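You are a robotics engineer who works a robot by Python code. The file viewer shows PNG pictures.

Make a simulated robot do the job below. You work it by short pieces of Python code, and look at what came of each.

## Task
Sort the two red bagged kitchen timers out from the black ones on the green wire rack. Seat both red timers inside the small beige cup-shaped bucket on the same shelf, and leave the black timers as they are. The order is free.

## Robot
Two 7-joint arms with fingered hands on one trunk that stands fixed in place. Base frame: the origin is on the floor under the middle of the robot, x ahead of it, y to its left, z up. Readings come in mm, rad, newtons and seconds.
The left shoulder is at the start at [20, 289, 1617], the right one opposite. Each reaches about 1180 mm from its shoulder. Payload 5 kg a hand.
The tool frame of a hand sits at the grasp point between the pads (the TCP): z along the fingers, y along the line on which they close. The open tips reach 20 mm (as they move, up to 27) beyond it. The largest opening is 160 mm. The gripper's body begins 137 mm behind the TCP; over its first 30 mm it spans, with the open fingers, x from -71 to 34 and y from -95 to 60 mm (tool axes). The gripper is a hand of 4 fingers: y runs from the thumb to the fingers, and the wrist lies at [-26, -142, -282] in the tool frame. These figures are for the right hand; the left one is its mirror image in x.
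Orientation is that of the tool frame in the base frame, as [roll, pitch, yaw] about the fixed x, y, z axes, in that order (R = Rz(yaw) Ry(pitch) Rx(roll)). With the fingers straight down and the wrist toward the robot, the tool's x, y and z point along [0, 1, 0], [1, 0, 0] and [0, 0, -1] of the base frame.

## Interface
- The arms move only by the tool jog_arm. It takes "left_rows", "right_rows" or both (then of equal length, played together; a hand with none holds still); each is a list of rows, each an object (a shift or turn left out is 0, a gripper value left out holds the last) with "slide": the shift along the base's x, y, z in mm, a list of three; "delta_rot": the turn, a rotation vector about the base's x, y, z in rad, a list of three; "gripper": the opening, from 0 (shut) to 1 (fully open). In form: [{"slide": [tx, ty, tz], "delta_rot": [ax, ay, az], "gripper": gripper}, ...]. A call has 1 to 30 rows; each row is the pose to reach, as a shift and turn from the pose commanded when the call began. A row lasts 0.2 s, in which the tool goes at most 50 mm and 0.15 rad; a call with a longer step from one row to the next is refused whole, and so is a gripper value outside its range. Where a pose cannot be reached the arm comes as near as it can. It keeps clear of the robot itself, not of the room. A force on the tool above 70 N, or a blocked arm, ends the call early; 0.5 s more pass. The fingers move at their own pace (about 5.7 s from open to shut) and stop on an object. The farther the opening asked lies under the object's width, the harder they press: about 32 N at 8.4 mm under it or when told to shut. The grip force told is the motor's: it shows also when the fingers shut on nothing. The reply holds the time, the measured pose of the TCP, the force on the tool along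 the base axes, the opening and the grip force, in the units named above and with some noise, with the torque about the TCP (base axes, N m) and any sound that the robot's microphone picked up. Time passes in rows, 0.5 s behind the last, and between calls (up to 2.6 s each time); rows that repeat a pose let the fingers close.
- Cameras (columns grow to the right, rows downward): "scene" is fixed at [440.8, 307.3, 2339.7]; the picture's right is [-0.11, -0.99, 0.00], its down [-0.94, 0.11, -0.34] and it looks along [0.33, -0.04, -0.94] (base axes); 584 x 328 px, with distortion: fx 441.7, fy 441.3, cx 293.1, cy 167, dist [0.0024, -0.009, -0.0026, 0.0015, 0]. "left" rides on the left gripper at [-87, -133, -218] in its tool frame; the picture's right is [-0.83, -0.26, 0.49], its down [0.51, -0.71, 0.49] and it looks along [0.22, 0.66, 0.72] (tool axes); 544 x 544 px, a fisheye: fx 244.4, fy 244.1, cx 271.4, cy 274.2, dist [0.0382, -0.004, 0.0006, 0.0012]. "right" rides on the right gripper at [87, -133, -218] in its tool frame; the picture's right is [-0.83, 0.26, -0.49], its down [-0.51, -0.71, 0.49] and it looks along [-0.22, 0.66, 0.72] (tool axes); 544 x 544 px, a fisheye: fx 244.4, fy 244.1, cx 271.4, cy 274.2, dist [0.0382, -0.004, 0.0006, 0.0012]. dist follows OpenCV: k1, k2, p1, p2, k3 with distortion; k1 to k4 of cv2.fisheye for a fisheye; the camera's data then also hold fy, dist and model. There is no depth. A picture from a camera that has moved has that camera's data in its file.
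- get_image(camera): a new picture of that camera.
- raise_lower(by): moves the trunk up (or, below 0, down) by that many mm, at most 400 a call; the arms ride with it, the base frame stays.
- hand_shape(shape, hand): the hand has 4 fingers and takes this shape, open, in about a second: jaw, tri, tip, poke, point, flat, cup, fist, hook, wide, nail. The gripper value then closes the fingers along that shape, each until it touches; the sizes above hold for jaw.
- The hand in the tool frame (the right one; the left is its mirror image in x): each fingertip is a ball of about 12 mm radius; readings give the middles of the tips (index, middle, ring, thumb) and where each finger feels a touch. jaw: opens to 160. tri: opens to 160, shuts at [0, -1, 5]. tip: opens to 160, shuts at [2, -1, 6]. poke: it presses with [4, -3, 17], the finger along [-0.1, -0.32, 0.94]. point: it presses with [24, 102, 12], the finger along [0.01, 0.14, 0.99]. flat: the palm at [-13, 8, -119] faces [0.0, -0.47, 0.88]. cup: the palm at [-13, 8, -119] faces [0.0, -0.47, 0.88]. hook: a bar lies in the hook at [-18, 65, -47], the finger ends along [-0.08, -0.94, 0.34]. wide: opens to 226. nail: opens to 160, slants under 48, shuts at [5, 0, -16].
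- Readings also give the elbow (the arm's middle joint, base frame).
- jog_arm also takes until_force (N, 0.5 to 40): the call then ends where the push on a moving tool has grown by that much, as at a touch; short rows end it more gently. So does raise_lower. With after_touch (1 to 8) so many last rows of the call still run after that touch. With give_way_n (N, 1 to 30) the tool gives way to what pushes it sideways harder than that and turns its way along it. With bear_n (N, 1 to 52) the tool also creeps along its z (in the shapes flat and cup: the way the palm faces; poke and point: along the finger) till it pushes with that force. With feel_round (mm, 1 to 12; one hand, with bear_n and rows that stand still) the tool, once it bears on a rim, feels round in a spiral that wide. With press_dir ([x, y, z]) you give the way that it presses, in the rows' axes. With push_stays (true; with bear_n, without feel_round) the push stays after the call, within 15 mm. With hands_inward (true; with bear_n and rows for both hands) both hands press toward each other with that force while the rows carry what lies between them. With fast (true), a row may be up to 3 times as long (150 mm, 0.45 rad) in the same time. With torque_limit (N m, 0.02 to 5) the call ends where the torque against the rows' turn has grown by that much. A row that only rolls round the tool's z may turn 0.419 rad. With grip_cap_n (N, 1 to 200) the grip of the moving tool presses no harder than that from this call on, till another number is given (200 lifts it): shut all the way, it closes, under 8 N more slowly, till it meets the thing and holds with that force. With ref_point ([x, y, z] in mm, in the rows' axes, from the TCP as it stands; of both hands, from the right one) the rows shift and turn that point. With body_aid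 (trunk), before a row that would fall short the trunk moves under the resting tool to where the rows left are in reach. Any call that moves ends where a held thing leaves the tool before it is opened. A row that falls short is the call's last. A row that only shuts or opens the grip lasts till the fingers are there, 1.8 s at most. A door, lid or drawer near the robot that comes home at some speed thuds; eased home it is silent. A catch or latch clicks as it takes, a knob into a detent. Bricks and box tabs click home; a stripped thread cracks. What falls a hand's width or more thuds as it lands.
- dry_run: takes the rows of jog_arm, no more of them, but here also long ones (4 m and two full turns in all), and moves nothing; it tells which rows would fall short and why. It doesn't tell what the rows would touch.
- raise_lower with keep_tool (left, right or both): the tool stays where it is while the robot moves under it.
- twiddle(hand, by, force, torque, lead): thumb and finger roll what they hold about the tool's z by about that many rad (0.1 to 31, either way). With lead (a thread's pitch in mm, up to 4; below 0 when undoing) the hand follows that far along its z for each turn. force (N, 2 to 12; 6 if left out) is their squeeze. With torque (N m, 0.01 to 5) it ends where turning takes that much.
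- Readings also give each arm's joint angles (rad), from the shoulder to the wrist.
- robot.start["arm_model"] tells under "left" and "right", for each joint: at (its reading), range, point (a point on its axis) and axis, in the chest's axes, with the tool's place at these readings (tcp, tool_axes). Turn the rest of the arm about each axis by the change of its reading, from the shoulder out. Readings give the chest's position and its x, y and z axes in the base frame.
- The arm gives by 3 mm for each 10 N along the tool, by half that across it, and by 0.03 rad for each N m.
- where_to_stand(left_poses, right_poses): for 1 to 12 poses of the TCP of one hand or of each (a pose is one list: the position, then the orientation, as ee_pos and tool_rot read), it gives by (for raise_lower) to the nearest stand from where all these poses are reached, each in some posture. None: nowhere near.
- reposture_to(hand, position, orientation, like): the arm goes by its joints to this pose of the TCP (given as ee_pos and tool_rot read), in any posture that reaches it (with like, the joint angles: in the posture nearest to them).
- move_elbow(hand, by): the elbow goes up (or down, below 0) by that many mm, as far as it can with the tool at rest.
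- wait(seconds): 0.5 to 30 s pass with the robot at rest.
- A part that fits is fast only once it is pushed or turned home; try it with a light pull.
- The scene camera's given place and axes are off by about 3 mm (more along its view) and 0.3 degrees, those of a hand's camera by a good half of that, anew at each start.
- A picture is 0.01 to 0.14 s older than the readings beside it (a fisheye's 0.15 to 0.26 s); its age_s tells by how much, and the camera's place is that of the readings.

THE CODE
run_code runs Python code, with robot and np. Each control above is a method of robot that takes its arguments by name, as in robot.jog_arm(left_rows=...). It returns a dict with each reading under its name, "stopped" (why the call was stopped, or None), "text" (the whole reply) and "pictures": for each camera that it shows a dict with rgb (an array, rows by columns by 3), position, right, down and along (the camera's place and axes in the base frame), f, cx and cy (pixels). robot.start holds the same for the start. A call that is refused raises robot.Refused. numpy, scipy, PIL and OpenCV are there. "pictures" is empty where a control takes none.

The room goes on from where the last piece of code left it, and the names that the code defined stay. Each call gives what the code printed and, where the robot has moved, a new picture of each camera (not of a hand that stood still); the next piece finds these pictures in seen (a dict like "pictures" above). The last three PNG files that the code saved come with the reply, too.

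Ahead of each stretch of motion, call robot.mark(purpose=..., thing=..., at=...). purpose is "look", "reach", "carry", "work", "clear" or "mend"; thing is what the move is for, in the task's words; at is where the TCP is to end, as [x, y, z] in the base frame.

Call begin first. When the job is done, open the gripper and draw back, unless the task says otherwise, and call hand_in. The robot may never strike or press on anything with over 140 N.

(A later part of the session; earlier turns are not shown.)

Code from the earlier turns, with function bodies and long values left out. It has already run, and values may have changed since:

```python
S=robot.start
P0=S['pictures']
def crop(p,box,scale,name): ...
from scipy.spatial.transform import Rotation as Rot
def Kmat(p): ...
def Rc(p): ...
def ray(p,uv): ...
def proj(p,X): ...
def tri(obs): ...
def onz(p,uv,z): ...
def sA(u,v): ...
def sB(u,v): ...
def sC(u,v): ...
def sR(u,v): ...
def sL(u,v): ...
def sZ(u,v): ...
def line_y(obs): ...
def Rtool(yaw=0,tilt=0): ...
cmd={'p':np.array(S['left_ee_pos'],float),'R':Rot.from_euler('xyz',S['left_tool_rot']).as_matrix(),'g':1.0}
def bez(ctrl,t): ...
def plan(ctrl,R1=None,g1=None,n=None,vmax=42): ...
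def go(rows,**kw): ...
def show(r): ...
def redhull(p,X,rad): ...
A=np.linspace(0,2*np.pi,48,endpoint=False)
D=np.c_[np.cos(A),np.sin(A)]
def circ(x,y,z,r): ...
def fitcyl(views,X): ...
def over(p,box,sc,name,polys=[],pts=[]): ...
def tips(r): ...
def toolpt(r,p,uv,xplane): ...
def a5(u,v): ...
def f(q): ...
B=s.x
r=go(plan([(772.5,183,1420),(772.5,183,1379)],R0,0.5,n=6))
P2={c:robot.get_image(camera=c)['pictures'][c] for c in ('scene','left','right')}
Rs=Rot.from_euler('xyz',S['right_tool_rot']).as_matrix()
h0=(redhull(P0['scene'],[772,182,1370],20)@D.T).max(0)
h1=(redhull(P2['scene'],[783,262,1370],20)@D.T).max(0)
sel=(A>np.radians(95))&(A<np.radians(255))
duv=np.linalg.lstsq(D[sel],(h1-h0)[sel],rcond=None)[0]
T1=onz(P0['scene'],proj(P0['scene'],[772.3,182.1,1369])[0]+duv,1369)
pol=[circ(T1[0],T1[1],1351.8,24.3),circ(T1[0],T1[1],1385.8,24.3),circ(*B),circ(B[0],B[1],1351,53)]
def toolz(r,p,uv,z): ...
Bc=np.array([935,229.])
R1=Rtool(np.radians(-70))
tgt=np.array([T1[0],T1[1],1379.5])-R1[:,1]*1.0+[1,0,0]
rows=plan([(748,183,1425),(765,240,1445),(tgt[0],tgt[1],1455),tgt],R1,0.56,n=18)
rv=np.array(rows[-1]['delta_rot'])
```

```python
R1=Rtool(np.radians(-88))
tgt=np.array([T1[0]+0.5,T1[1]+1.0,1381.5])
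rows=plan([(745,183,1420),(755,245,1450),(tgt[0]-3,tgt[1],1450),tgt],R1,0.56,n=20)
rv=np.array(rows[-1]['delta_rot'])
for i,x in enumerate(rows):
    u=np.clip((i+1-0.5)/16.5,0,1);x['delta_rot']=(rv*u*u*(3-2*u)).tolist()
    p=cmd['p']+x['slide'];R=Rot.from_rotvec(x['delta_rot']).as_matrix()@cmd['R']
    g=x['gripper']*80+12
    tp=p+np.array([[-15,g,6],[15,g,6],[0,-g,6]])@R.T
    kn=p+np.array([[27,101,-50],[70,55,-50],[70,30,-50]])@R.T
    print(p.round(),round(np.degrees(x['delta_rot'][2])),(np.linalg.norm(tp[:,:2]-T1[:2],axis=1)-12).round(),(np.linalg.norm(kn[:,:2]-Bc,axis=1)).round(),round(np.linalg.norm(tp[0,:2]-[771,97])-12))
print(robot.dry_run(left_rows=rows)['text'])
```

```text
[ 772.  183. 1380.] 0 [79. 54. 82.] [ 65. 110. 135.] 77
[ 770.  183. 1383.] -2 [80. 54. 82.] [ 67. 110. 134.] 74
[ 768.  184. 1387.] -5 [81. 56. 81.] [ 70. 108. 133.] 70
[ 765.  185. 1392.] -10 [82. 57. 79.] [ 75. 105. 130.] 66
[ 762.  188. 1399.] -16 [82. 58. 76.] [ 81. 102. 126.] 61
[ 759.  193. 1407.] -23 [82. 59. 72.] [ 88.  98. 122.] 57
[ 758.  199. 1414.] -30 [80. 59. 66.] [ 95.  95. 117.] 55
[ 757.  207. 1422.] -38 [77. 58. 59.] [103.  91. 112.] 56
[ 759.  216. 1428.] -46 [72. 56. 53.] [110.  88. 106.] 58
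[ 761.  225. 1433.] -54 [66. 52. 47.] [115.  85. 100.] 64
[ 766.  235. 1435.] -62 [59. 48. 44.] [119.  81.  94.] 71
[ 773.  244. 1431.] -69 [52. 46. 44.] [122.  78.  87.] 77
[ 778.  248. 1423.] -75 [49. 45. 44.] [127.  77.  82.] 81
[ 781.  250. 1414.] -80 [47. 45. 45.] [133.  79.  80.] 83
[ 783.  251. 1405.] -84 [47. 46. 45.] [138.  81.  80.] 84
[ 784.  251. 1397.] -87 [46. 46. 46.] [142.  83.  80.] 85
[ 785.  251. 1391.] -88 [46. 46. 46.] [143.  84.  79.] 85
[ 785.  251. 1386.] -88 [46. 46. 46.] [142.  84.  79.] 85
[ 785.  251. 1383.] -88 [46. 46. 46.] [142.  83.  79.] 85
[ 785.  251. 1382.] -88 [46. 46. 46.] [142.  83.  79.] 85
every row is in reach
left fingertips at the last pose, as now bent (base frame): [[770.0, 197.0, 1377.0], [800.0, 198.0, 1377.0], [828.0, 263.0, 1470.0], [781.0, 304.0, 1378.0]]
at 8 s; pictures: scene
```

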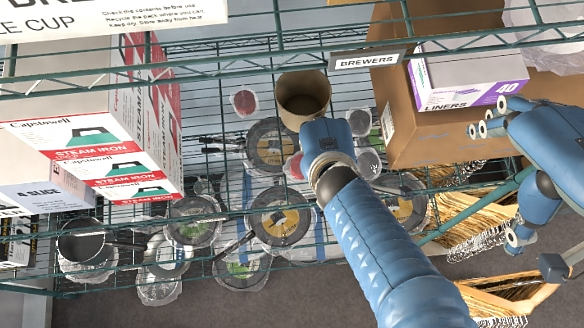

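```python
robot.mark(purpose='mend',thing='near red bagged kitchen timer, which has shifted',at=tgt.round().tolist())
r=go(rows)
P3={c:robot.get_image(camera=c)['pictures'][c] for c in ('scene','left','right')}
pol=[circ(T1[0],T1[1],1351.8,24.3),circ(T1[0],T1[1],1385.8,24.3)]
over(P3['left'],(190,220,370,400),6,'a.png',pol,tips(r))
over(P3['right'],(70,150,220,300),7,'b.png',pol,tips(r))
```

```text
stopped: None
time: 13.2
left_ee_pos: [782.6, 251.0, 1382.8]
left_tool_rot: [-3.141, -0.001, 0.035]
left_wrist_force: [-0.1, -0.3, 0.4]
left_torque: [0.01, 0.02, 0.0]
left_finger_gap: 88.7
left_finger_force: 0.1
left_shape: tri
left_fingertips: [[-15.0, 57.5, 5.8], [15.2, 56.8, 5.4], [45.2, -11.8, -87.4], [-0.2, -58.0, 4.7]]
left_joint angles: [2.147, 0.113, -0.068, 1.045, -2.463, 1.246, 1.197]
left_elbow: [413.3, 340.9, 1828.6]
left joints allow a turn about the tool's z of: [0.524, -1.745]
trunk travel left (down, up): [-619.0, 71.0]
chest position: [12.9, 1.6, 1616.0]
chest axes: [[1.0, 0.0, -0.0082], [0.0, 1.0, -0.0009], [0.0082, 0.0009, 1.0]]
at 13 s; pictures: scene, left, a.png, b.png
```

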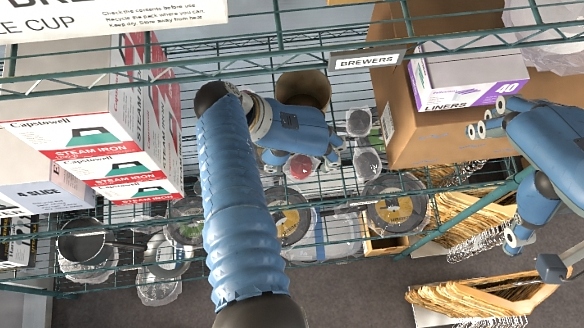

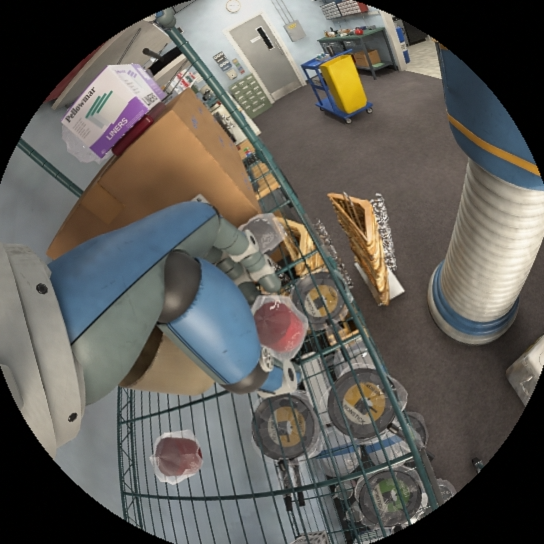

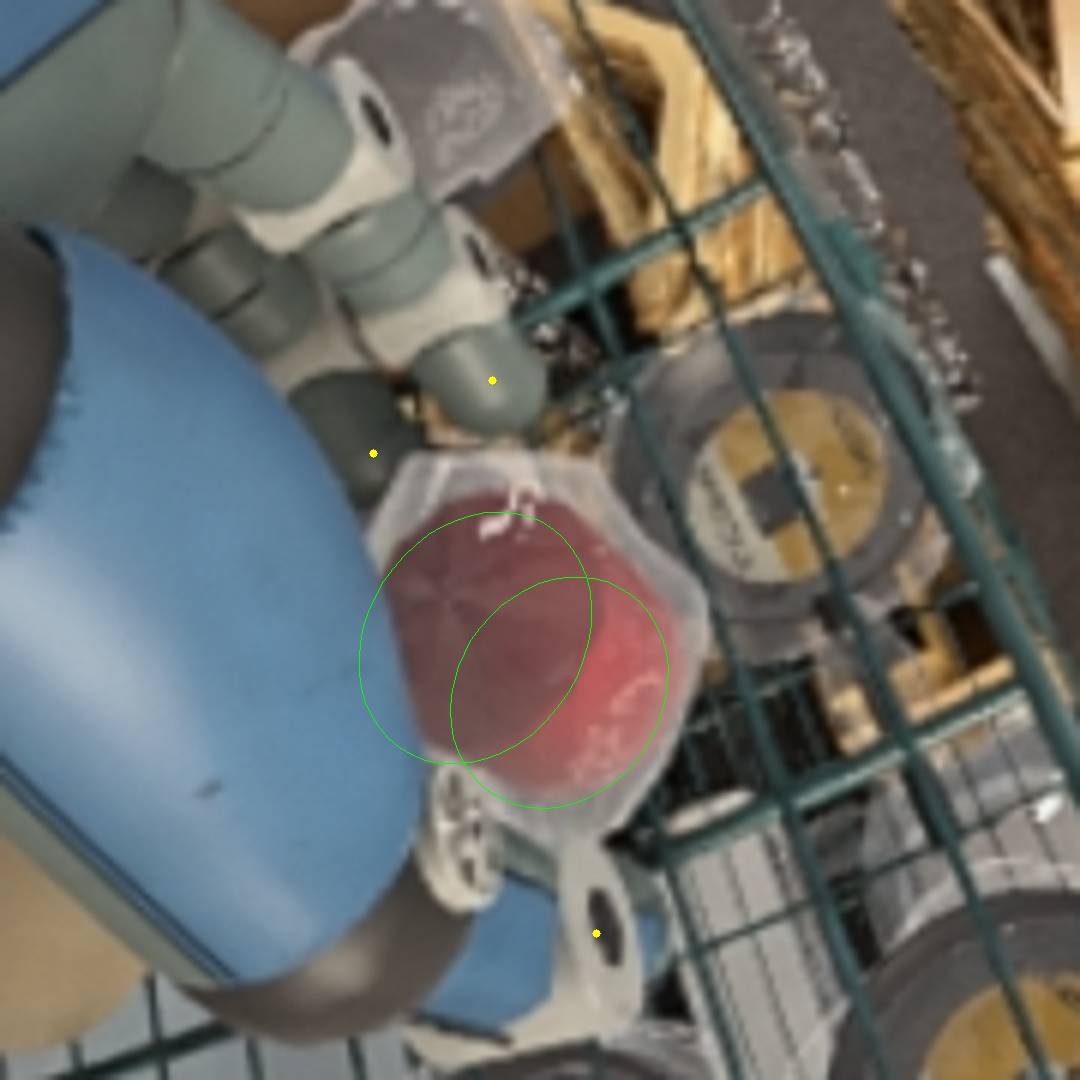

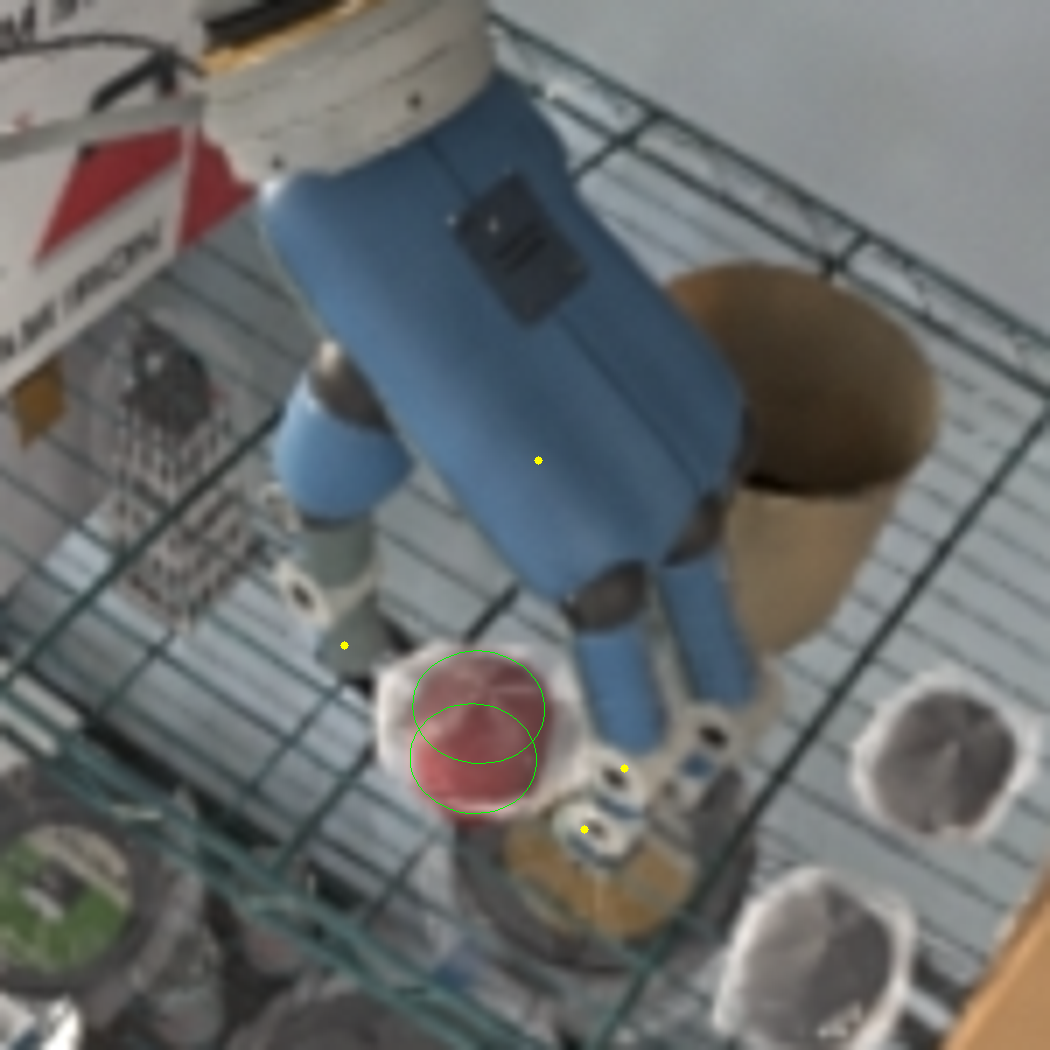

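```python
robot.mark(purpose='reach',thing='near red bagged kitchen timer',at=[785,249,1381])
r=go([{'slide':[1,-1.5,-1],'gripper':0.0},{'slide':[1,-1.5,-1],'gripper':0.0}]+[{'slide':[1,-1.5,-1],'gripper':0.0}]*7,grip_cap_n=14)
P4={c:robot.get_image(camera=c)['pictures'][c] for c in ('scene','left','right')}
over(P4['left'],(190,220,370,400),6,'a.png',[],tips(r))
over(P4['right'],(70,150,220,300),7,'b.png',[],tips(r))
over(P4['scene'],(245,85,365,195),9,'c.png',[],tips(r))
```

```text
stopped: None
time: 15.2
left_ee_pos: [784.4, 248.0, 1382.5]
left_tool_rot: [3.14, -0.001, 0.035]
left_wrist_force: [0.2, -0.2, 0.5]
left_mean force: [0.1, -0.09, 0.47]
left_torque: [-0.04, 0.02, -0.01]
left_finger_gap: 74.6
left_finger_force: 14.4
left_shape: tri
left_fingertips: [[-15.3, 48.3, 7.0], [16.1, 49.7, 5.7], [45.1, -8.3, -101.8], [0.1, -53.9, 4.9]]
left_touch: [[-11.1, 39.2, 5.9], [12.1, 40.9, 7.9], -, [0.9, -43.0, 6.6]]
left_joint angles: [2.143, 0.112, -0.066, 1.042, -2.461, 1.246, 1.197]
left_elbow: [409.4, 339.5, 1830.1]
left joints allow a turn about the tool's z of: [0.524, -1.745]
trunk travel left (down, up): [-619.0, 71.0]
chest position: [12.8, 1.5, 1616.0]
chest axes: [[1.0, 0.0, -0.0081], [0.0, 1.0, -0.0008], [0.0081, 0.0008, 1.0]]
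at 15 s; pictures: scene, left, a.png, b.png, c.png
```

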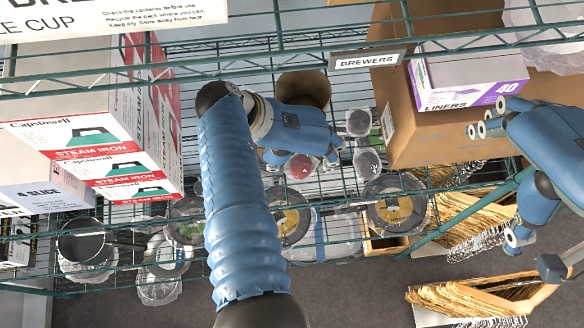

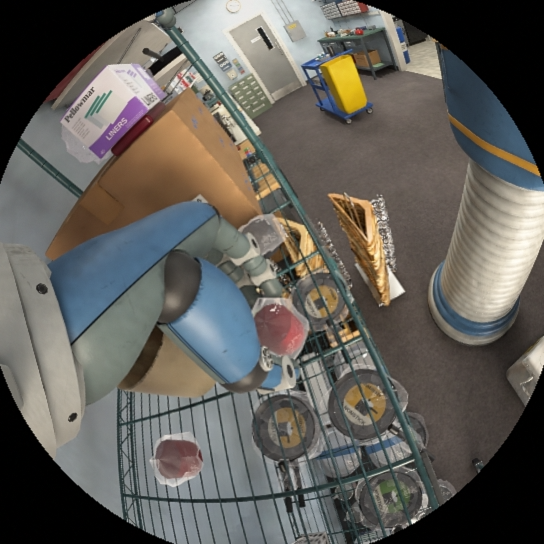

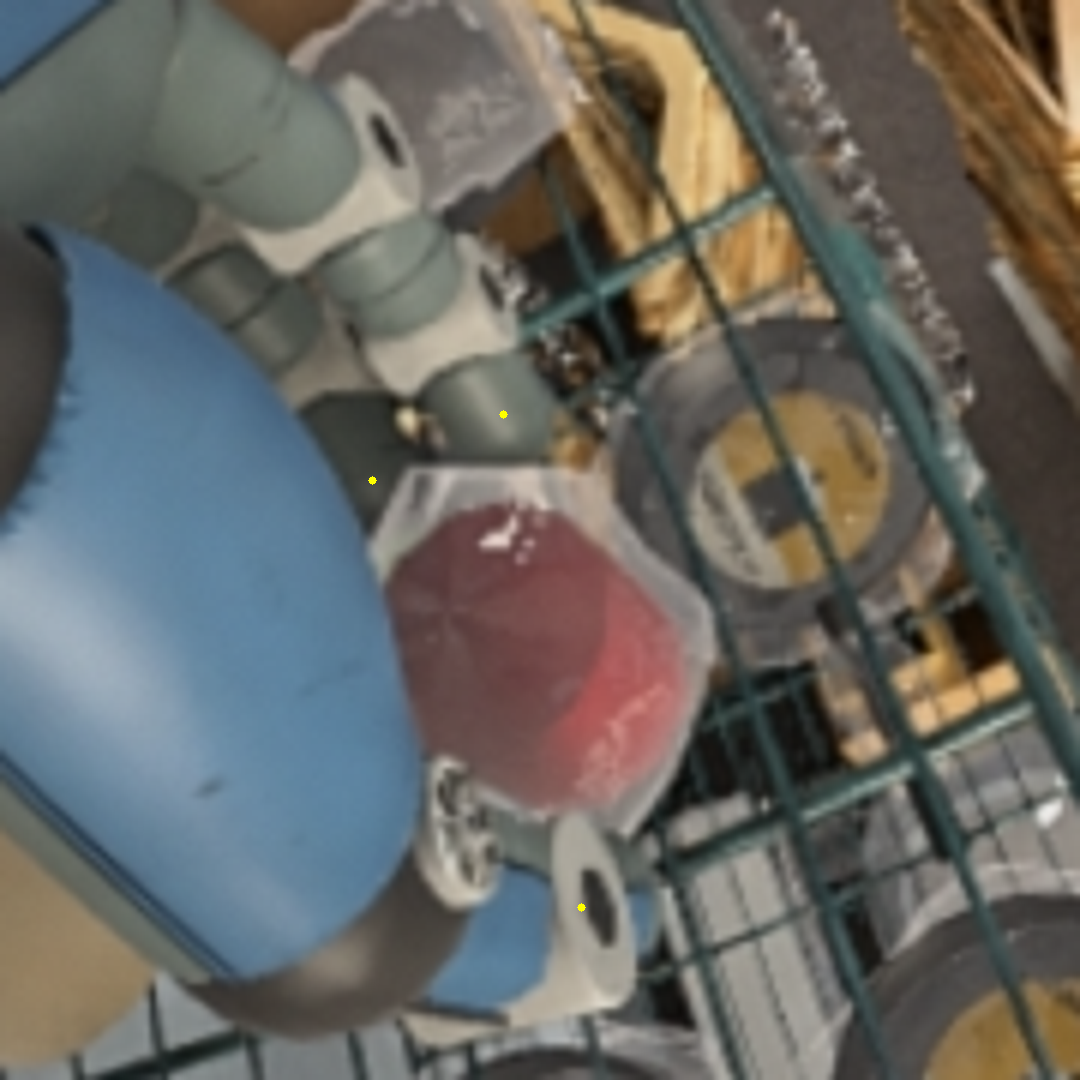

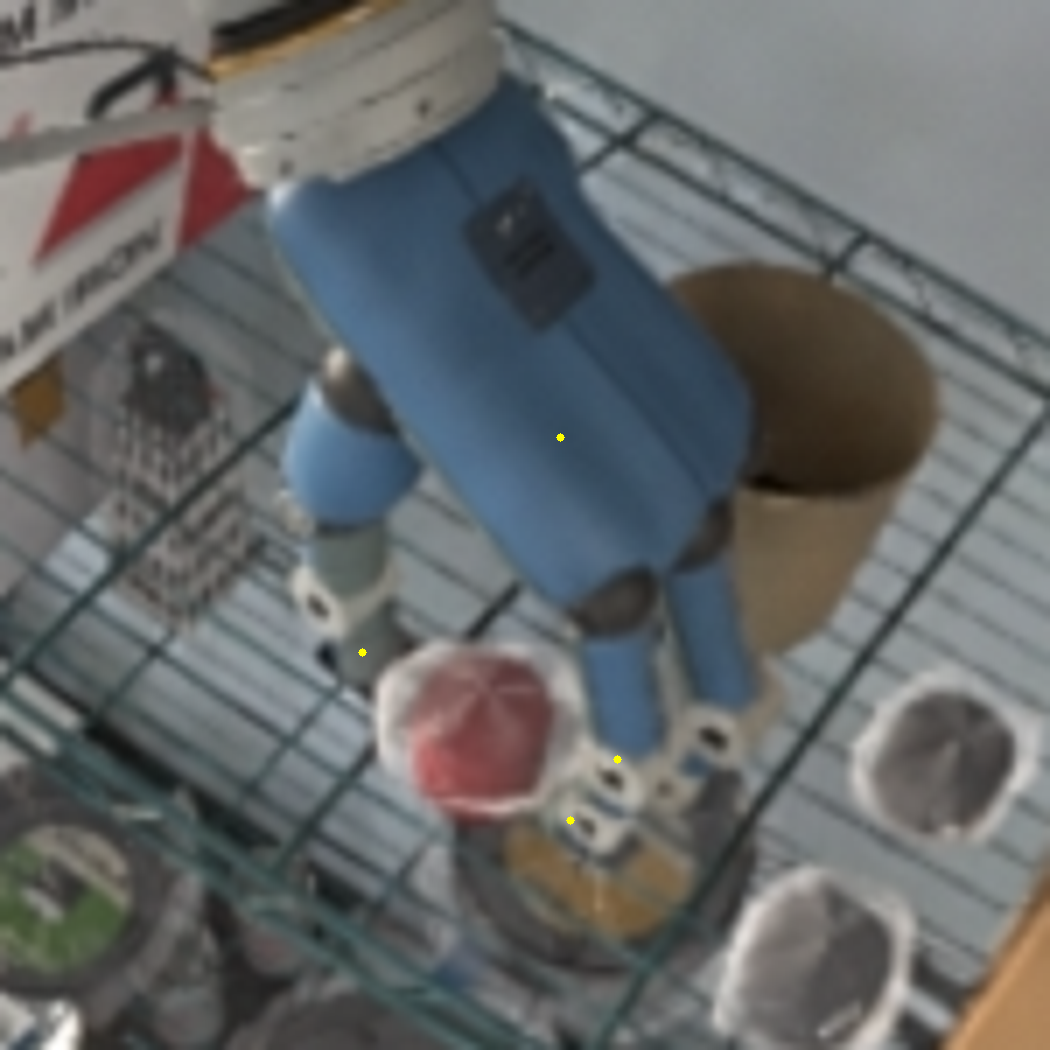

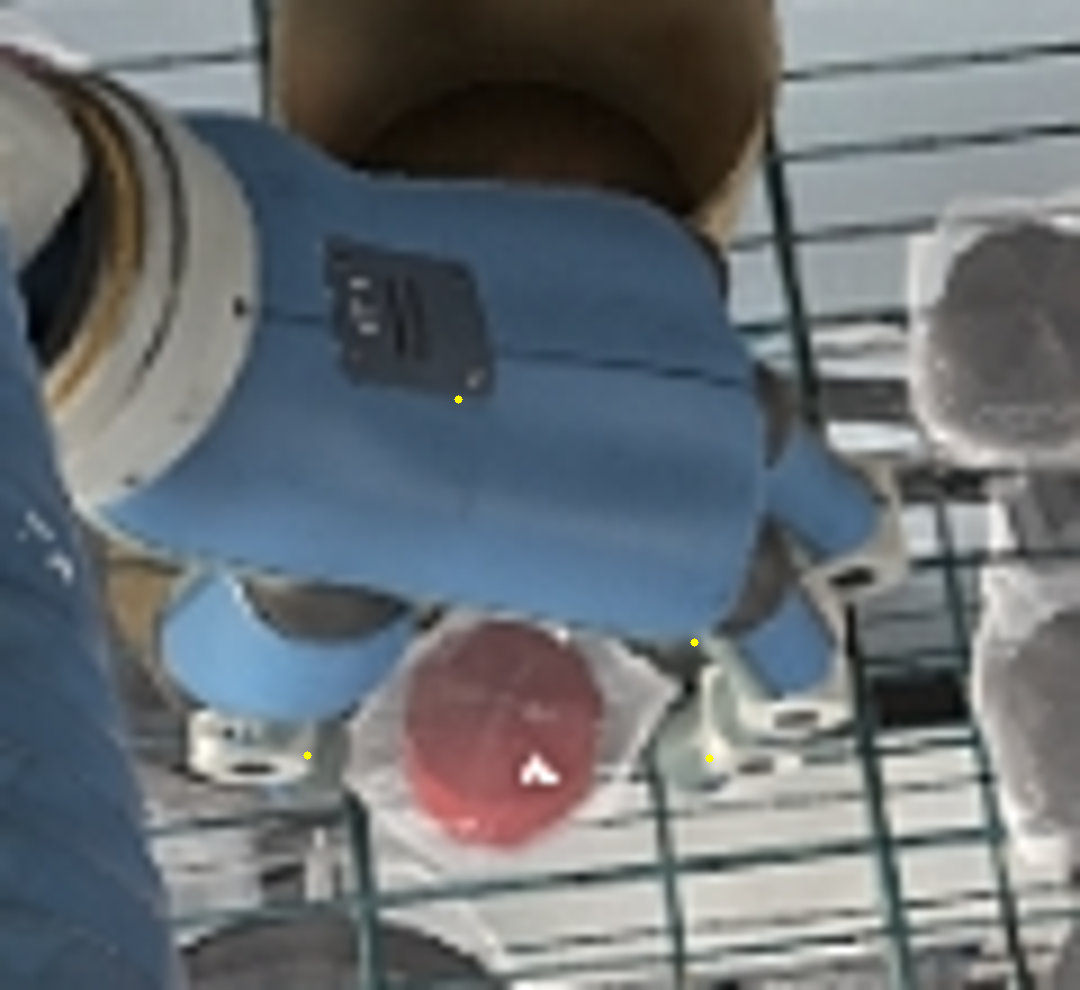

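```python
def un(box,sc,u,v): return (box[0]+(u+.5)/sc-.5,box[1]+(v+.5)/sc-.5)
Rn=Rot.from_euler('xyz',r['left_tool_rot']).as_matrix()
for n,(a,b,c) in dict(thip=((252,768),(317,606),(597,905)),ipip=((795,718),(610,775),(385,140)),idip=((755,765),(585,826),(497,293)),mpip=((850,577),(712,737),None),mdip=(None,(660,790),(355,335))).items():
    o=[]
    if a:o.append((P4['scene'],un((245,85),9,*a)))
    if b:o.append((P4['right'],un((70,150),7,*b)))
    if c:o.append((P4['left'],un((190,220),6,*c)))
    X,e=tri(o);print(n,(Rn.T@(X-r['left_ee_pos'])).round(1),e)
print(fitcyl([(P0['scene'],20),(P0['left'],18),(P0['right'],18),(P4['left'],36)],[968,366,1370]))
pol=[circ(967.4,366.7,1352,24.3),circ(967.4,366.7,1385,24.3),circ(935,229,1457.5,64.5),circ(935,229,1349,57)]
over(P4['left'],(100,320,280,500),6,'a.png',pol)
```

```text
thip [-13.  -66.7 -26.5] [[0.8, 0.1], [-0.6, 0.1], [-1.3, 1.4]]
ipip [-30.6  64.  -57. ] [[0.7, 0.2], [-0.6, 0.0], [-1.1, 0.7]]
idip [-27.5  57.8 -14.7] [[0.6, 0.4], [-0.5, 0.0], [-1.4, 0.7]]
mpip [  7.7  84.1 -48.7] [[0.1, -0.2], [-0.2, 0.1]]
mdip [  3.8  72.7 -10.3] [[0.0, -0.1], [0.1, -0.0]]
(array([ 967.6,  365.5, 1347.9, 1384.1,   24. ]), np.float64(0.79))
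at 15 s; pictures: a.png
```

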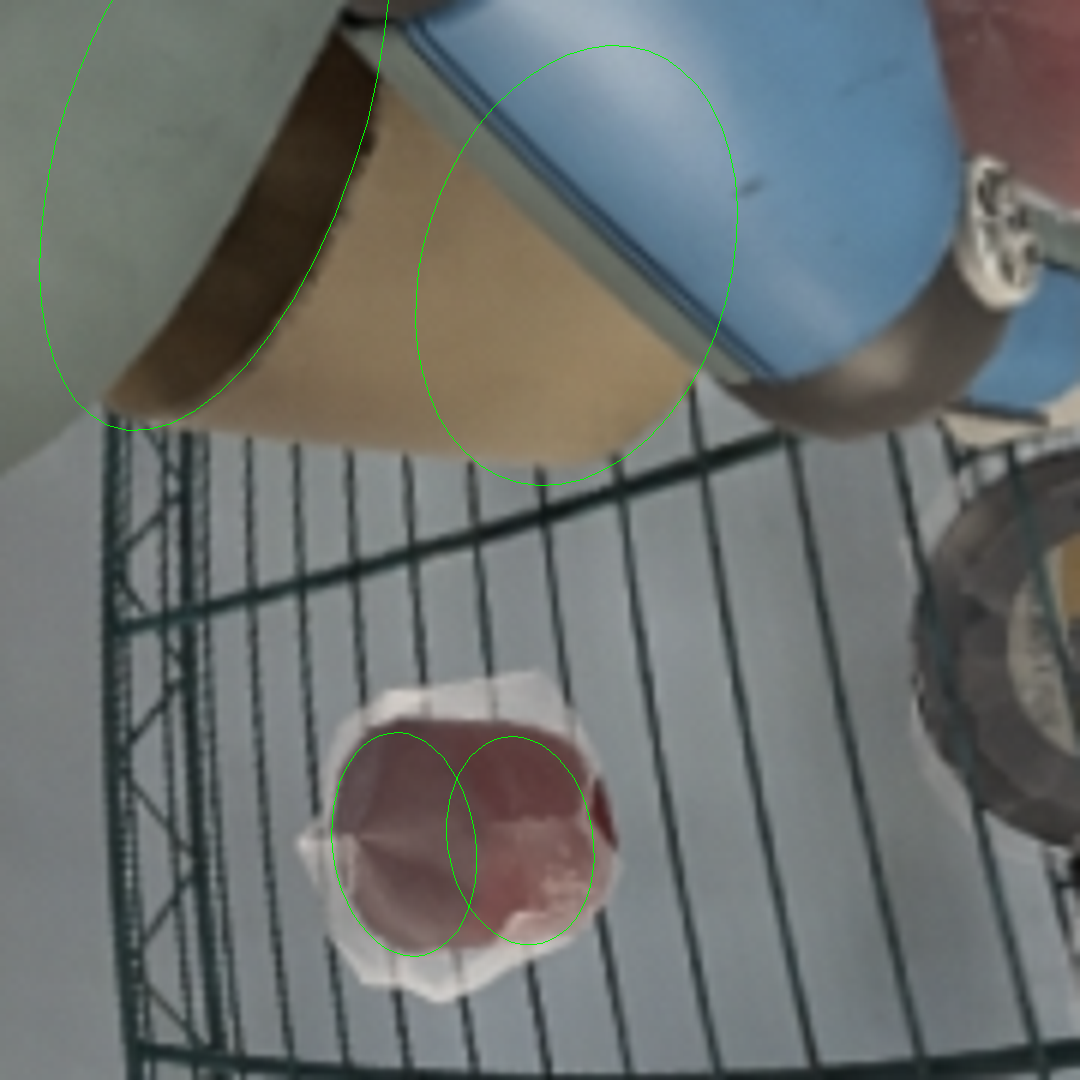

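```python
def caps(a,b,r0,r1,n=8): return [(*(np.array(a)*(1-t)+np.array(b)*t),r0+(r1-r0)*t) for t in np.linspace(0,1,n)]
def handmodel(f,t):  # f: fingers' tip y, t: thumb tip |y|
    df=f-49;dt=t-54
    s=caps((-15.5,f,6),(-15.5,57.5+.8*df,-15),12,13)+caps((-15.5,57.5+.8*df,-15),(-17,64+.3*df,-57),13,14)
    s+=caps((16,f,6),(16,71+.8*df,-10),12,13)+caps((16,71+.8*df,-10),(19,84+.3*df,-48),13,15)
    for x in (-5,5): s+=caps((x*.5,-t,5),(x,-66.5-.7*dt,-27),12.5,16)+caps((x,-66.5-.7*dt,-27),(x,-62,-78),15,18)
    s+=[(57,43,-50,15)]
    return np.array(s)
def clearance(sph,R,p,Bc,zr=1457.5):
    X=p+sph[:,:3]@R.T;rad=np.linalg.norm(X[:,:2]-Bc,axis=1);z=np.clip(X[:,2],1345,zr);w=63.8-(zr-z)*7.5/112
    return (np.hypot(rad-w,X[:,2]-z)-1.2-sph[:,3]).min()
bag=np.array([(36*np.cos(a),42*np.sin(a),z,0) for a in A for z in (-3,8,20)]+[(32*np.cos(a),37*np.sin(a),z,0) for a in A for z in (30,38)])
Bc=np.array([934.,227.])
for tl in (0,8,12,15,18,22,26,30):
    R=Rtool(np.radians(-40),np.radians(tl));dirn=np.array([np.cos(np.radians(-40)),np.sin(np.radians(-40))]);best=None
    M=np.r_[handmodel(51,56),bag]
    for off in range(-4,26):
        z=1530
        while z>1400 and clearance(M,R,np.r_[Bc+off*dirn,z-1],Bc)>2.5: z-=1
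        if best is None or z<best[0]:best=(z,off)
    print(tl,best,'bag clr',clearance(bag,R,np.r_[Bc+best[1]*dirn,best[0]],Bc).round(1),'lowest',(best[0]+(bag[:,:3]@R.T)[:,2].min()).round())
```

```text
0 (1477, 0) bag clr 20.6 lowest 1439.0
8 (1472, 12) bag clr 6.2 lowest 1429.0
12 (1470, 14) bag clr 3.4 lowest 1425.0
15 (1475, 13) bag clr 3.4 lowest 1429.0
18 (1479, 12) bag clr 3.5 lowest 1431.0
22 (1482, 12) bag clr 3.3 lowest 1433.0
26 (1483, 16) bag clr 3.1 lowest 1433.0
30 (1485, 19) bag clr 3.7 lowest 1434.0
at 15 s; pictures: none, as the robot has not moved
```

```python
def yawtilt_rows(rows,y0,t0,y1,t1,i0,i1):
    for i,x in enumerate(rows):
        u=np.clip((i+1-i0)/(i1-i0),0,1);e=u*u*(3-2*u)
        x['delta_rot']=Rot.from_matrix(Rtool(np.radians(y0+(y1-y0)*e),np.radians(t0+(t1-t0)*e))@cmd['R'].T).as_rotvec().tolist()
def check(rows,M):
    c=[]
    for x in rows:
        p=cmd['p']+x['slide'];R=Rot.from_rotvec(x['delta_rot']).as_matrix()@cmd['R']
        c.append(clearance(M,R,p,Bc));print(p.round(),round(c[-1]),(p+R@[26,-176,-325]).round())
    return min(c)
rel=np.r_[Bc+7*dirn,1473]
rows=plan([(782,250,1520),(810,244,1560),(rel[0],rel[1],1565),(rel[0]+2,rel[1],1494)],n=16)
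yawtilt_rows(rows,-88,0,-40,7,3,16)
M=np.r_[handmodel(50,55),bag]
c=check(rows,M);d=robot.dry_run(left_rows=rows);print(d['text'])
if c>10 and 'every row' in d['text']:
    robot.mark(purpose='carry',thing='first red bagged kitchen timer to the beige bucket',at=rel.round().tolist())
    r=go(rows)
    P5={c:robot.get_image(camera=c)['pictures'][c] for c in ('scene','left','right')}
    pol=[circ(*Bc,1457.5,64.5),circ(*Bc,1346,56)]
    over(P5['left'],(190,220,390,420),5,'a.png',pol,tips(r))
    over(P5['right'],(110,130,240,260),8,'b.png',pol,tips(r))
```

```text
[ 786.  250. 1384.] 13 [ 806.  427. 1709.]
[ 786.  250. 1394.] 12 [ 806.  427. 1719.]
[ 786.  250. 1409.] 11 [ 806.  427. 1734.]
[ 787.  250. 1428.] 17 [ 804.  427. 1753.]
[ 789.  249. 1451.] 33 [ 799.  429. 1774.]
[ 794.  248. 1476.] 40 [ 793.  431. 1798.]
[ 804.  246. 1501.] 34 [ 788.  432. 1821.]
[ 822.  243. 1523.] 31 [ 788.  431. 1841.]
[ 845.  239. 1537.] 40 [ 793.  426. 1852.]
[ 872.  234. 1543.] 45 [ 799.  420. 1855.]
[ 897.  230. 1541.] 41 [ 805.  411. 1850.]
[ 918.  226. 1533.] 37 [ 808.  402. 1840.]
[ 932.  224. 1520.] 34 [ 807.  394. 1825.]
[ 939.  223. 1507.] 21 [ 802.  386. 1810.]
[ 941.  223. 1497.] 14 [ 796.  382. 1799.]
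[ 941.  223. 1494.] 13 [ 794.  380. 1795.]
every row is in reach
left fingertips at the last pose, as now bent (base frame): [[967.0, 179.0, 1495.0], [988.0, 201.0, 1496.0], [952.0, 269.0, 1596.0], [899.0, 255.0, 1484.0]]
stopped: None
time: 19.1
left_ee_pos: [937.6, 218.6, 1495.9]
left_tool_rot: [3.018, 0.0, 0.869]
left_wrist_force: [1.1, -0.7, 0.4]
left_torque: [0.02, 0.04, 0.02]
left_finger_gap: 74.8
left_finger_force: 14.2
left_shape: tri
left_fingertips: [[-15.3, 48.3, 7.0], [16.1, 49.7, 5.7], [44.5, -5.4, -103.3], [0.1, -53.9, 4.9]]
left_touch: [[-10.3, 39.2, 5.7], [12.2, 41.2, 7.8], -, [0.6, -42.9, 5.8]]
left_joint angles: [2.19, 0.003, -0.18, 0.911, -2.238, 0.869, 1.911]
left_elbow: [405.1, 298.7, 1848.9]
left joints allow a turn about the tool's z of: [0.349, -0.873]
trunk travel left (down, up): [-619.0, 71.0]
chest position: [14.8, 0.8, 1615.3]
chest axes: [[1.0, 0.0, -0.0086], [0.0, 1.0, -0.0006], [0.0086, 0.0006, 1.0]]
at 19 s; pictures: scene, left, a.png, b.png
```

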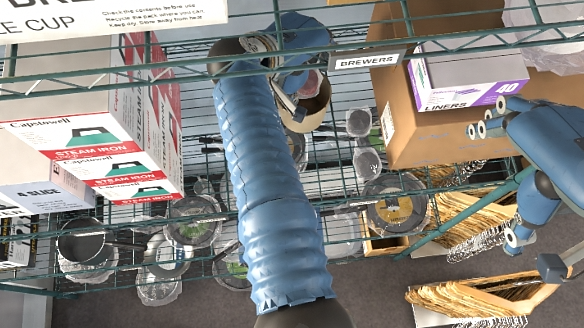

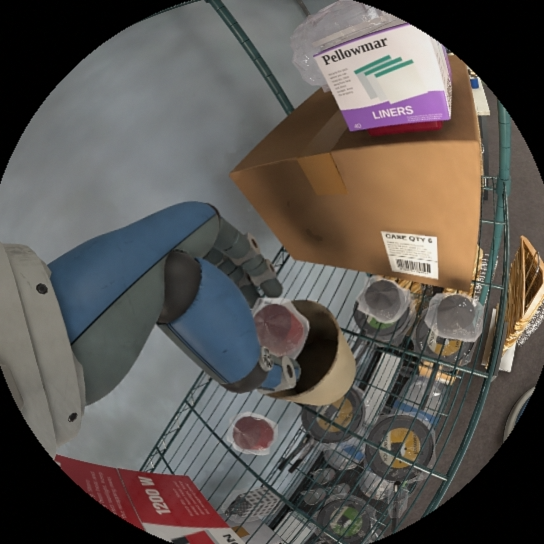

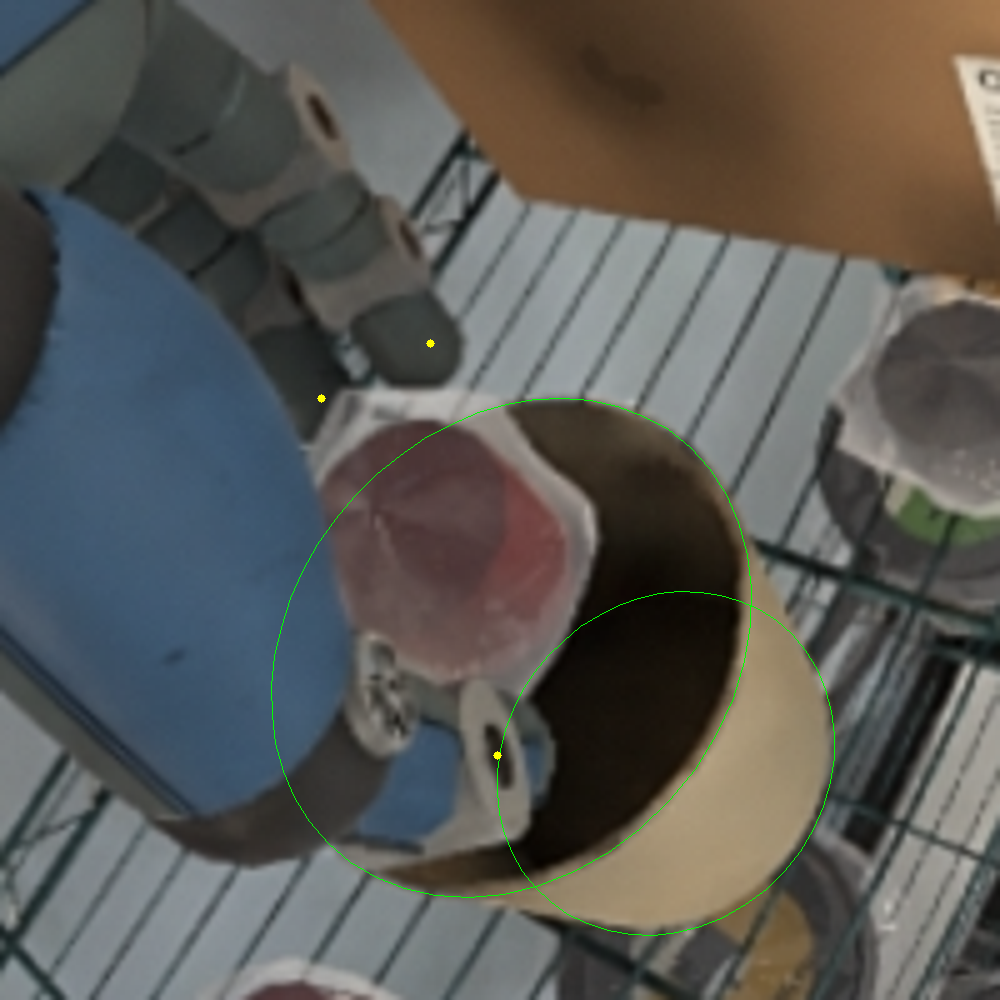

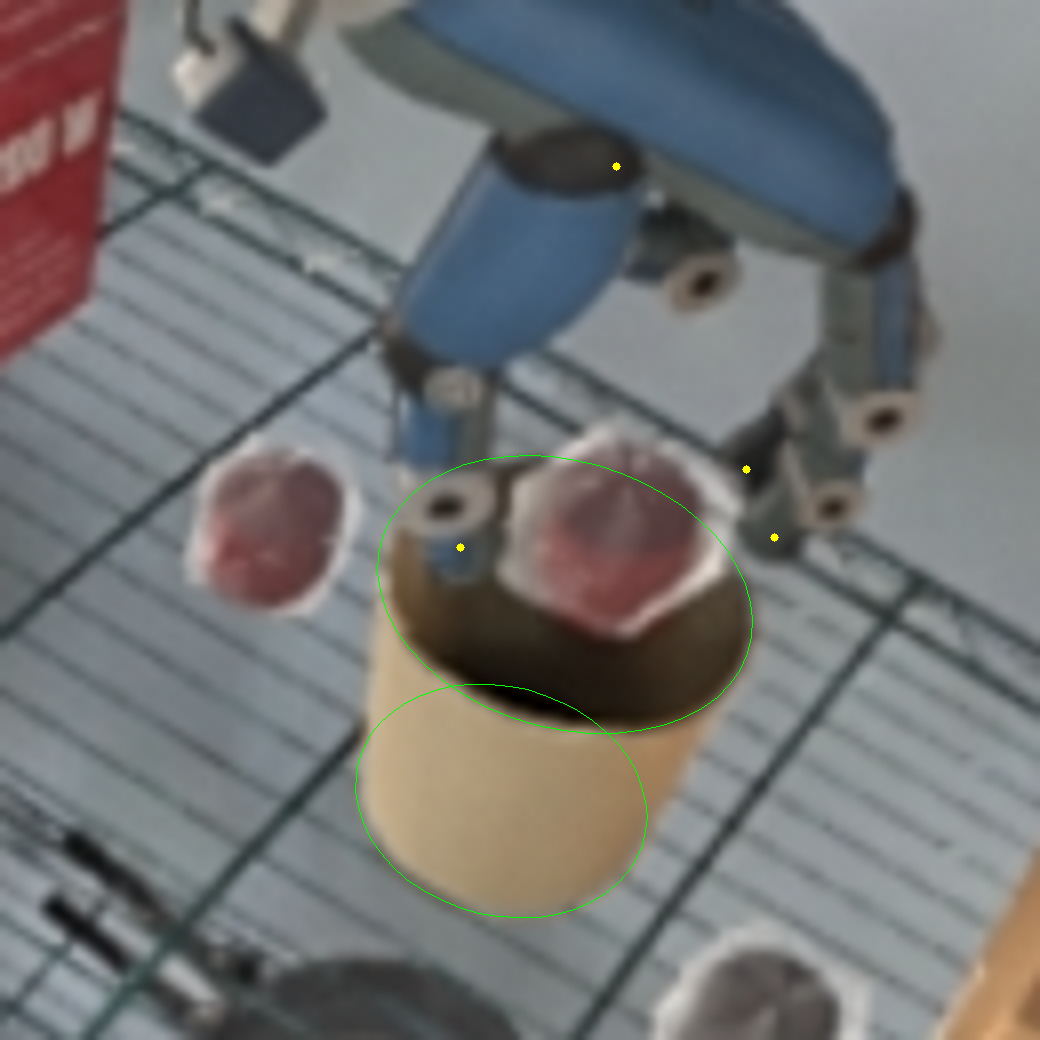

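```python
robot.mark(purpose='carry',thing='first red bagged kitchen timer into the beige bucket',at=rel.round().tolist())
r=go([{'slide':[0.5,1.5,-5]},{'slide':[1,3,-12]},{'slide':[1,3,-19]},{'slide':[1,3,-23]}],until_force=3)
if r['stopped'] is None:
    robot.mark(purpose='clear',thing='first red bagged kitchen timer',at=(rel+[0,0,6]).round().tolist())
    r=go([{'gripper':0.56},{'slide':[0,0,2],'gripper':0.57},{'slide':[0,0,6],'gripper':0.6}])
P6={c:robot.get_image(camera=c)['pictures'][c] for c in ('scene','left','right')}
over(P6['left'],(190,270,390,470),5,'a.png',pol,tips(r))
```

```text
stopped: None
time: 20.5
left_ee_pos: [940.7, 221.9, 1472.3]
left_tool_rot: [3.02, 0.0, 0.869]
left_wrist_force: [1.1, -1.0, 0.0]
left_torque: [-0.01, -0.01, 0.01]
left_finger_gap: 74.8
left_finger_force: 14.4
left_shape: tri
left_fingertips: [[-15.3, 48.3, 7.0], [16.1, 49.7, 5.7], [44.5, -5.4, -103.3], [0.1, -53.9, 4.9]]
left_touch: [[-10.7, 39.0, 5.8], [12.0, 40.8, 7.8], -, [1.0, -43.0, 5.8]]
left_joint angles: [2.166, 0.009, -0.176, 0.922, -2.218, 0.846, 1.878]
left_elbow: [408.3, 299.9, 1837.6]
left joints allow a turn about the tool's z of: [0.349, -0.873]
trunk travel left (down, up): [-619.0, 71.0]
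chest position: [15.0, 0.8, 1615.3]
chest axes: [[1.0, 0.0, -0.0087], [0.0, 1.0, -0.0006], [0.0087, 0.0006, 1.0]]
stopped: None
time: 22.3
left_ee_pos: [939.7, 224.6, 1479.1]
left_tool_rot: [3.02, 0.0, 0.869]
left_wrist_force: [-0.7, -0.5, 0.4]
left_torque: [-0.01, 0.0, 0.01]
left_finger_gap: 96.1
left_finger_force: 0.1
left_shape: tri
left_fingertips: [[-13.9, 60.0, 7.2], [15.5, 60.0, 5.8], [44.5, -10.7, -86.9], [0.2, -61.2, 4.3]]
left_joint angles: [2.173, 0.017, -0.161, 0.918, -2.246, 0.846, 1.894]
left_elbow: [408.0, 301.1, 1844.6]
left joints allow a turn about the tool's z of: [0.349, -0.873]
trunk travel left (down, up): [-619.0, 71.0]
chest position: [14.4, 0.9, 1615.5]
chest axes: [[1.0, 0.0, -0.0084], [0.0, 1.0, -0.0007], [0.0084, 0.0007, 1.0]]
at 22 s; pictures: scene, left, a.png
```

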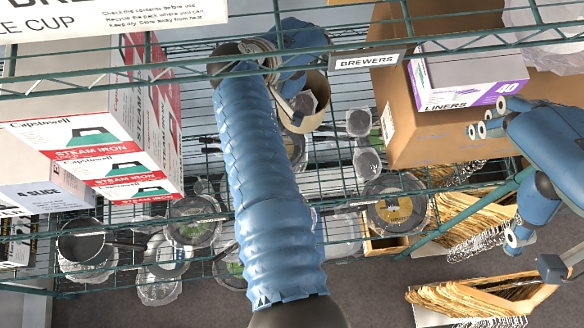

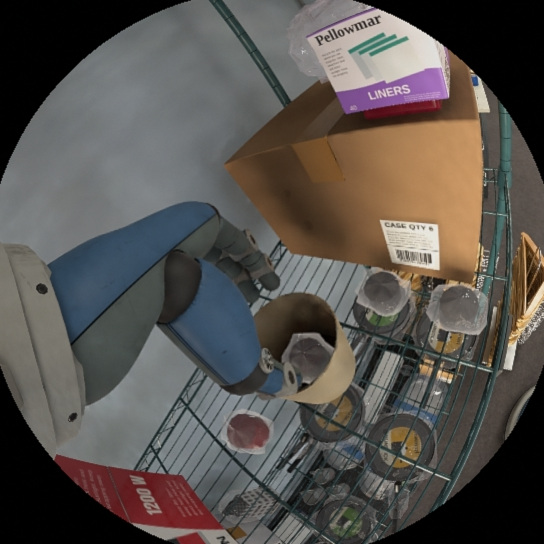

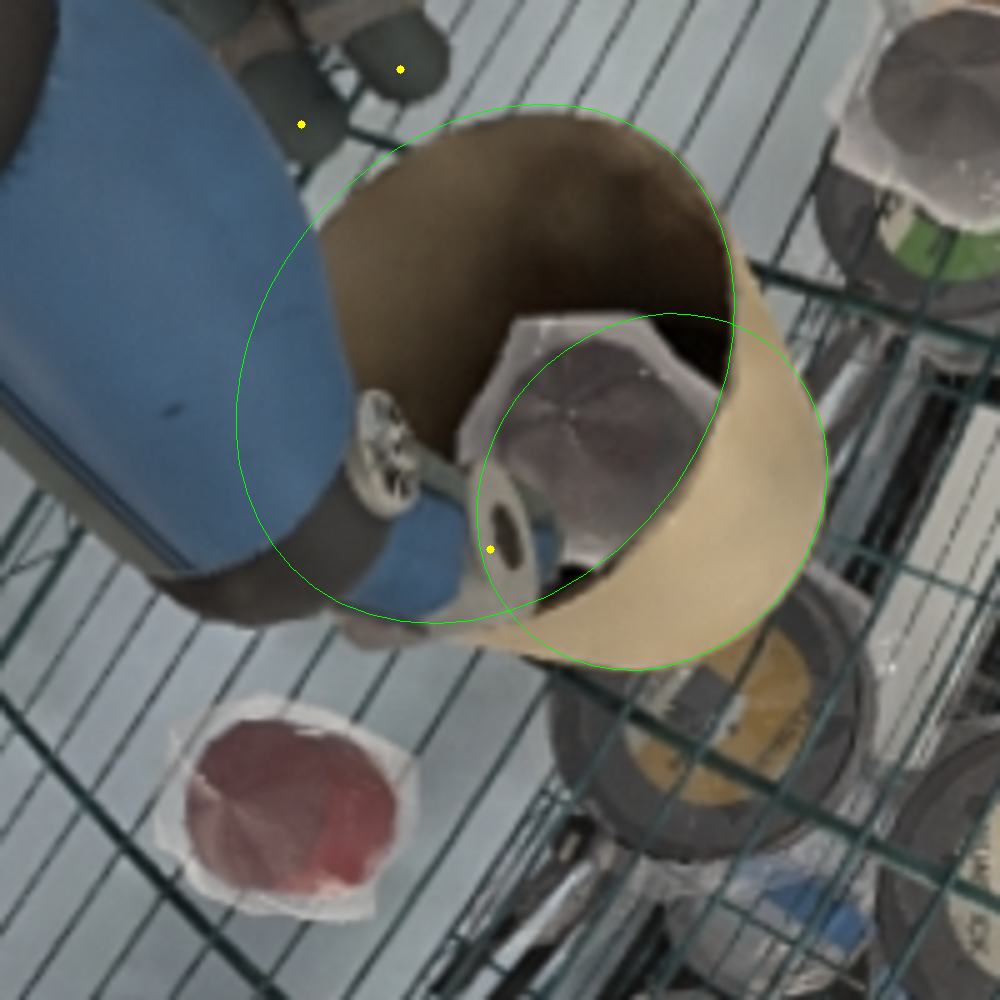

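```python
q2,e=fitcyl([(P0['scene'],20),(P4['left'],36),(P5['left'],34),(P6['left'],34)],[968,366,1368]);print(q2,e)
R2=Rtool(np.radians(-15))
tgt=np.array([q2[0]+1.5,q2[1],1382.5])
rows=plan([(940,228,1540),(tgt[0],tgt[1]-15,1545),(tgt[0],tgt[1],1500),tgt],R2,0.68,n=14)
yawtilt_rows(rows,-40,7,-15,0,0,11)
c=check(rows,handmodel(63,64));d=robot.dry_run(left_rows=rows);print(d['text'])
if c>0 and 'every row' in d['text'] and np.hypot(q2[0]-968,q2[1]-366)<5:
    robot.mark(purpose='reach',thing='second red bagged kitchen timer',at=tgt.round().tolist())
    r=go(rows)
    P7={c:robot.get_image(camera=c)['pictures'][c] for c in ('scene','left','right')}
    pol2=[circ(q2[0],q2[1],q2[2],q2[4]),circ(q2[0],q2[1],q2[3],q2[4])]
    over(P7['left'],(190,180,430,420),4,'a.png',pol+pol2,tips(r))
    over(P7['right'],(100,130,230,260),8,'b.png',pol2,tips(r))
```

```text
[ 969.1  365.3 1344.9 1382.5   24.3] 0.55
[ 942.  226. 1481.] 0 [ 794.  381. 1783.]
[ 942.  229. 1492.] 9 [ 792.  379. 1795.]
[ 944.  238. 1505.] 23 [ 790.  380. 1811.]
[ 948.  256. 1517.] 36 [ 791.  387. 1826.]
[ 953.  280. 1523.] 48 [ 793.  399. 1835.]
[ 959.  307. 1521.] 51 [ 797.  414. 1837.]
[ 964.  332. 1509.] 51 [ 801.  428. 1827.]
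[ 968.  350. 1487.] 52 [ 804.  435. 1808.]
[ 970.  359. 1461.] 58 [ 806.  437. 1784.]
[ 970.  363. 1436.] 64 [ 807.  436. 1761.]
[ 971.  365. 1414.] 64 [ 807.  435. 1739.]
[ 971.  365. 1397.] 64 [ 807.  436. 1722.]
[ 971.  365. 1386.] 65 [ 807.  436. 1711.]
[ 971.  365. 1382.] 65 [ 807.  436. 1708.]
every row is in reach
left fingertips at the last pose, as now bent (base frame): [[1023.0, 334.0, 1377.0], [1030.0, 363.0, 1378.0], [969.0, 410.0, 1471.0], [909.0, 380.0, 1379.0]]
at 22 s; pictures: scene
```

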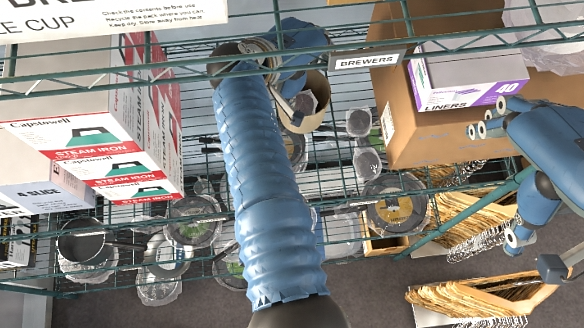

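```python
for i,x in enumerate(rows): x['gripper']=0.6+0.08*float(np.clip((i-2)/4,0,1))
robot.mark(purpose='reach',thing='second red bagged kitchen timer',at=tgt.round().tolist())
r=go(rows)
P7={c:robot.get_image(camera=c)['pictures'][c] for c in ('scene','left','right')}
pol2=[circ(q2[0],q2[1],q2[2],q2[4]),circ(q2[0],q2[1],q2[3],q2[4])]
over(P7['left'],(190,180,430,420),4,'a.png',pol+pol2,tips(r))
over(P7['scene'],(220,55,350,155),9,'b.png',pol,tips(r))
```

```text
stopped: None
time: 25.6
left_ee_pos: [968.9, 364.3, 1384.9]
left_tool_rot: [-3.139, -0.001, 1.309]
left_wrist_force: [0.3, -0.5, 0.2]
left_torque: [0.04, 0.0, 0.02]
left_finger_gap: 109.2
left_finger_force: 0.0
left_shape: tri
left_fingertips: [[-16.7, 65.9, 7.1], [15.3, 66.4, 6.3], [44.5, -10.7, -86.9], [-0.6, -67.9, 4.7]]
left_joint angles: [2.012, 0.03, -0.37, 0.819, -2.295, 0.728, 2.278]
left_elbow: [438.9, 315.5, 1778.7]
left joints allow a turn about the tool's z of: [0.175, -0.524]
trunk travel left (down, up): [-619.0, 71.0]
chest position: [13.8, 1.3, 1617.1]
chest axes: [[1.0, 0.0, -0.0089], [0.0, 1.0, -0.0011], [0.0089, 0.0011, 1.0]]
at 26 s; pictures: scene, left, a.png, b.png
```

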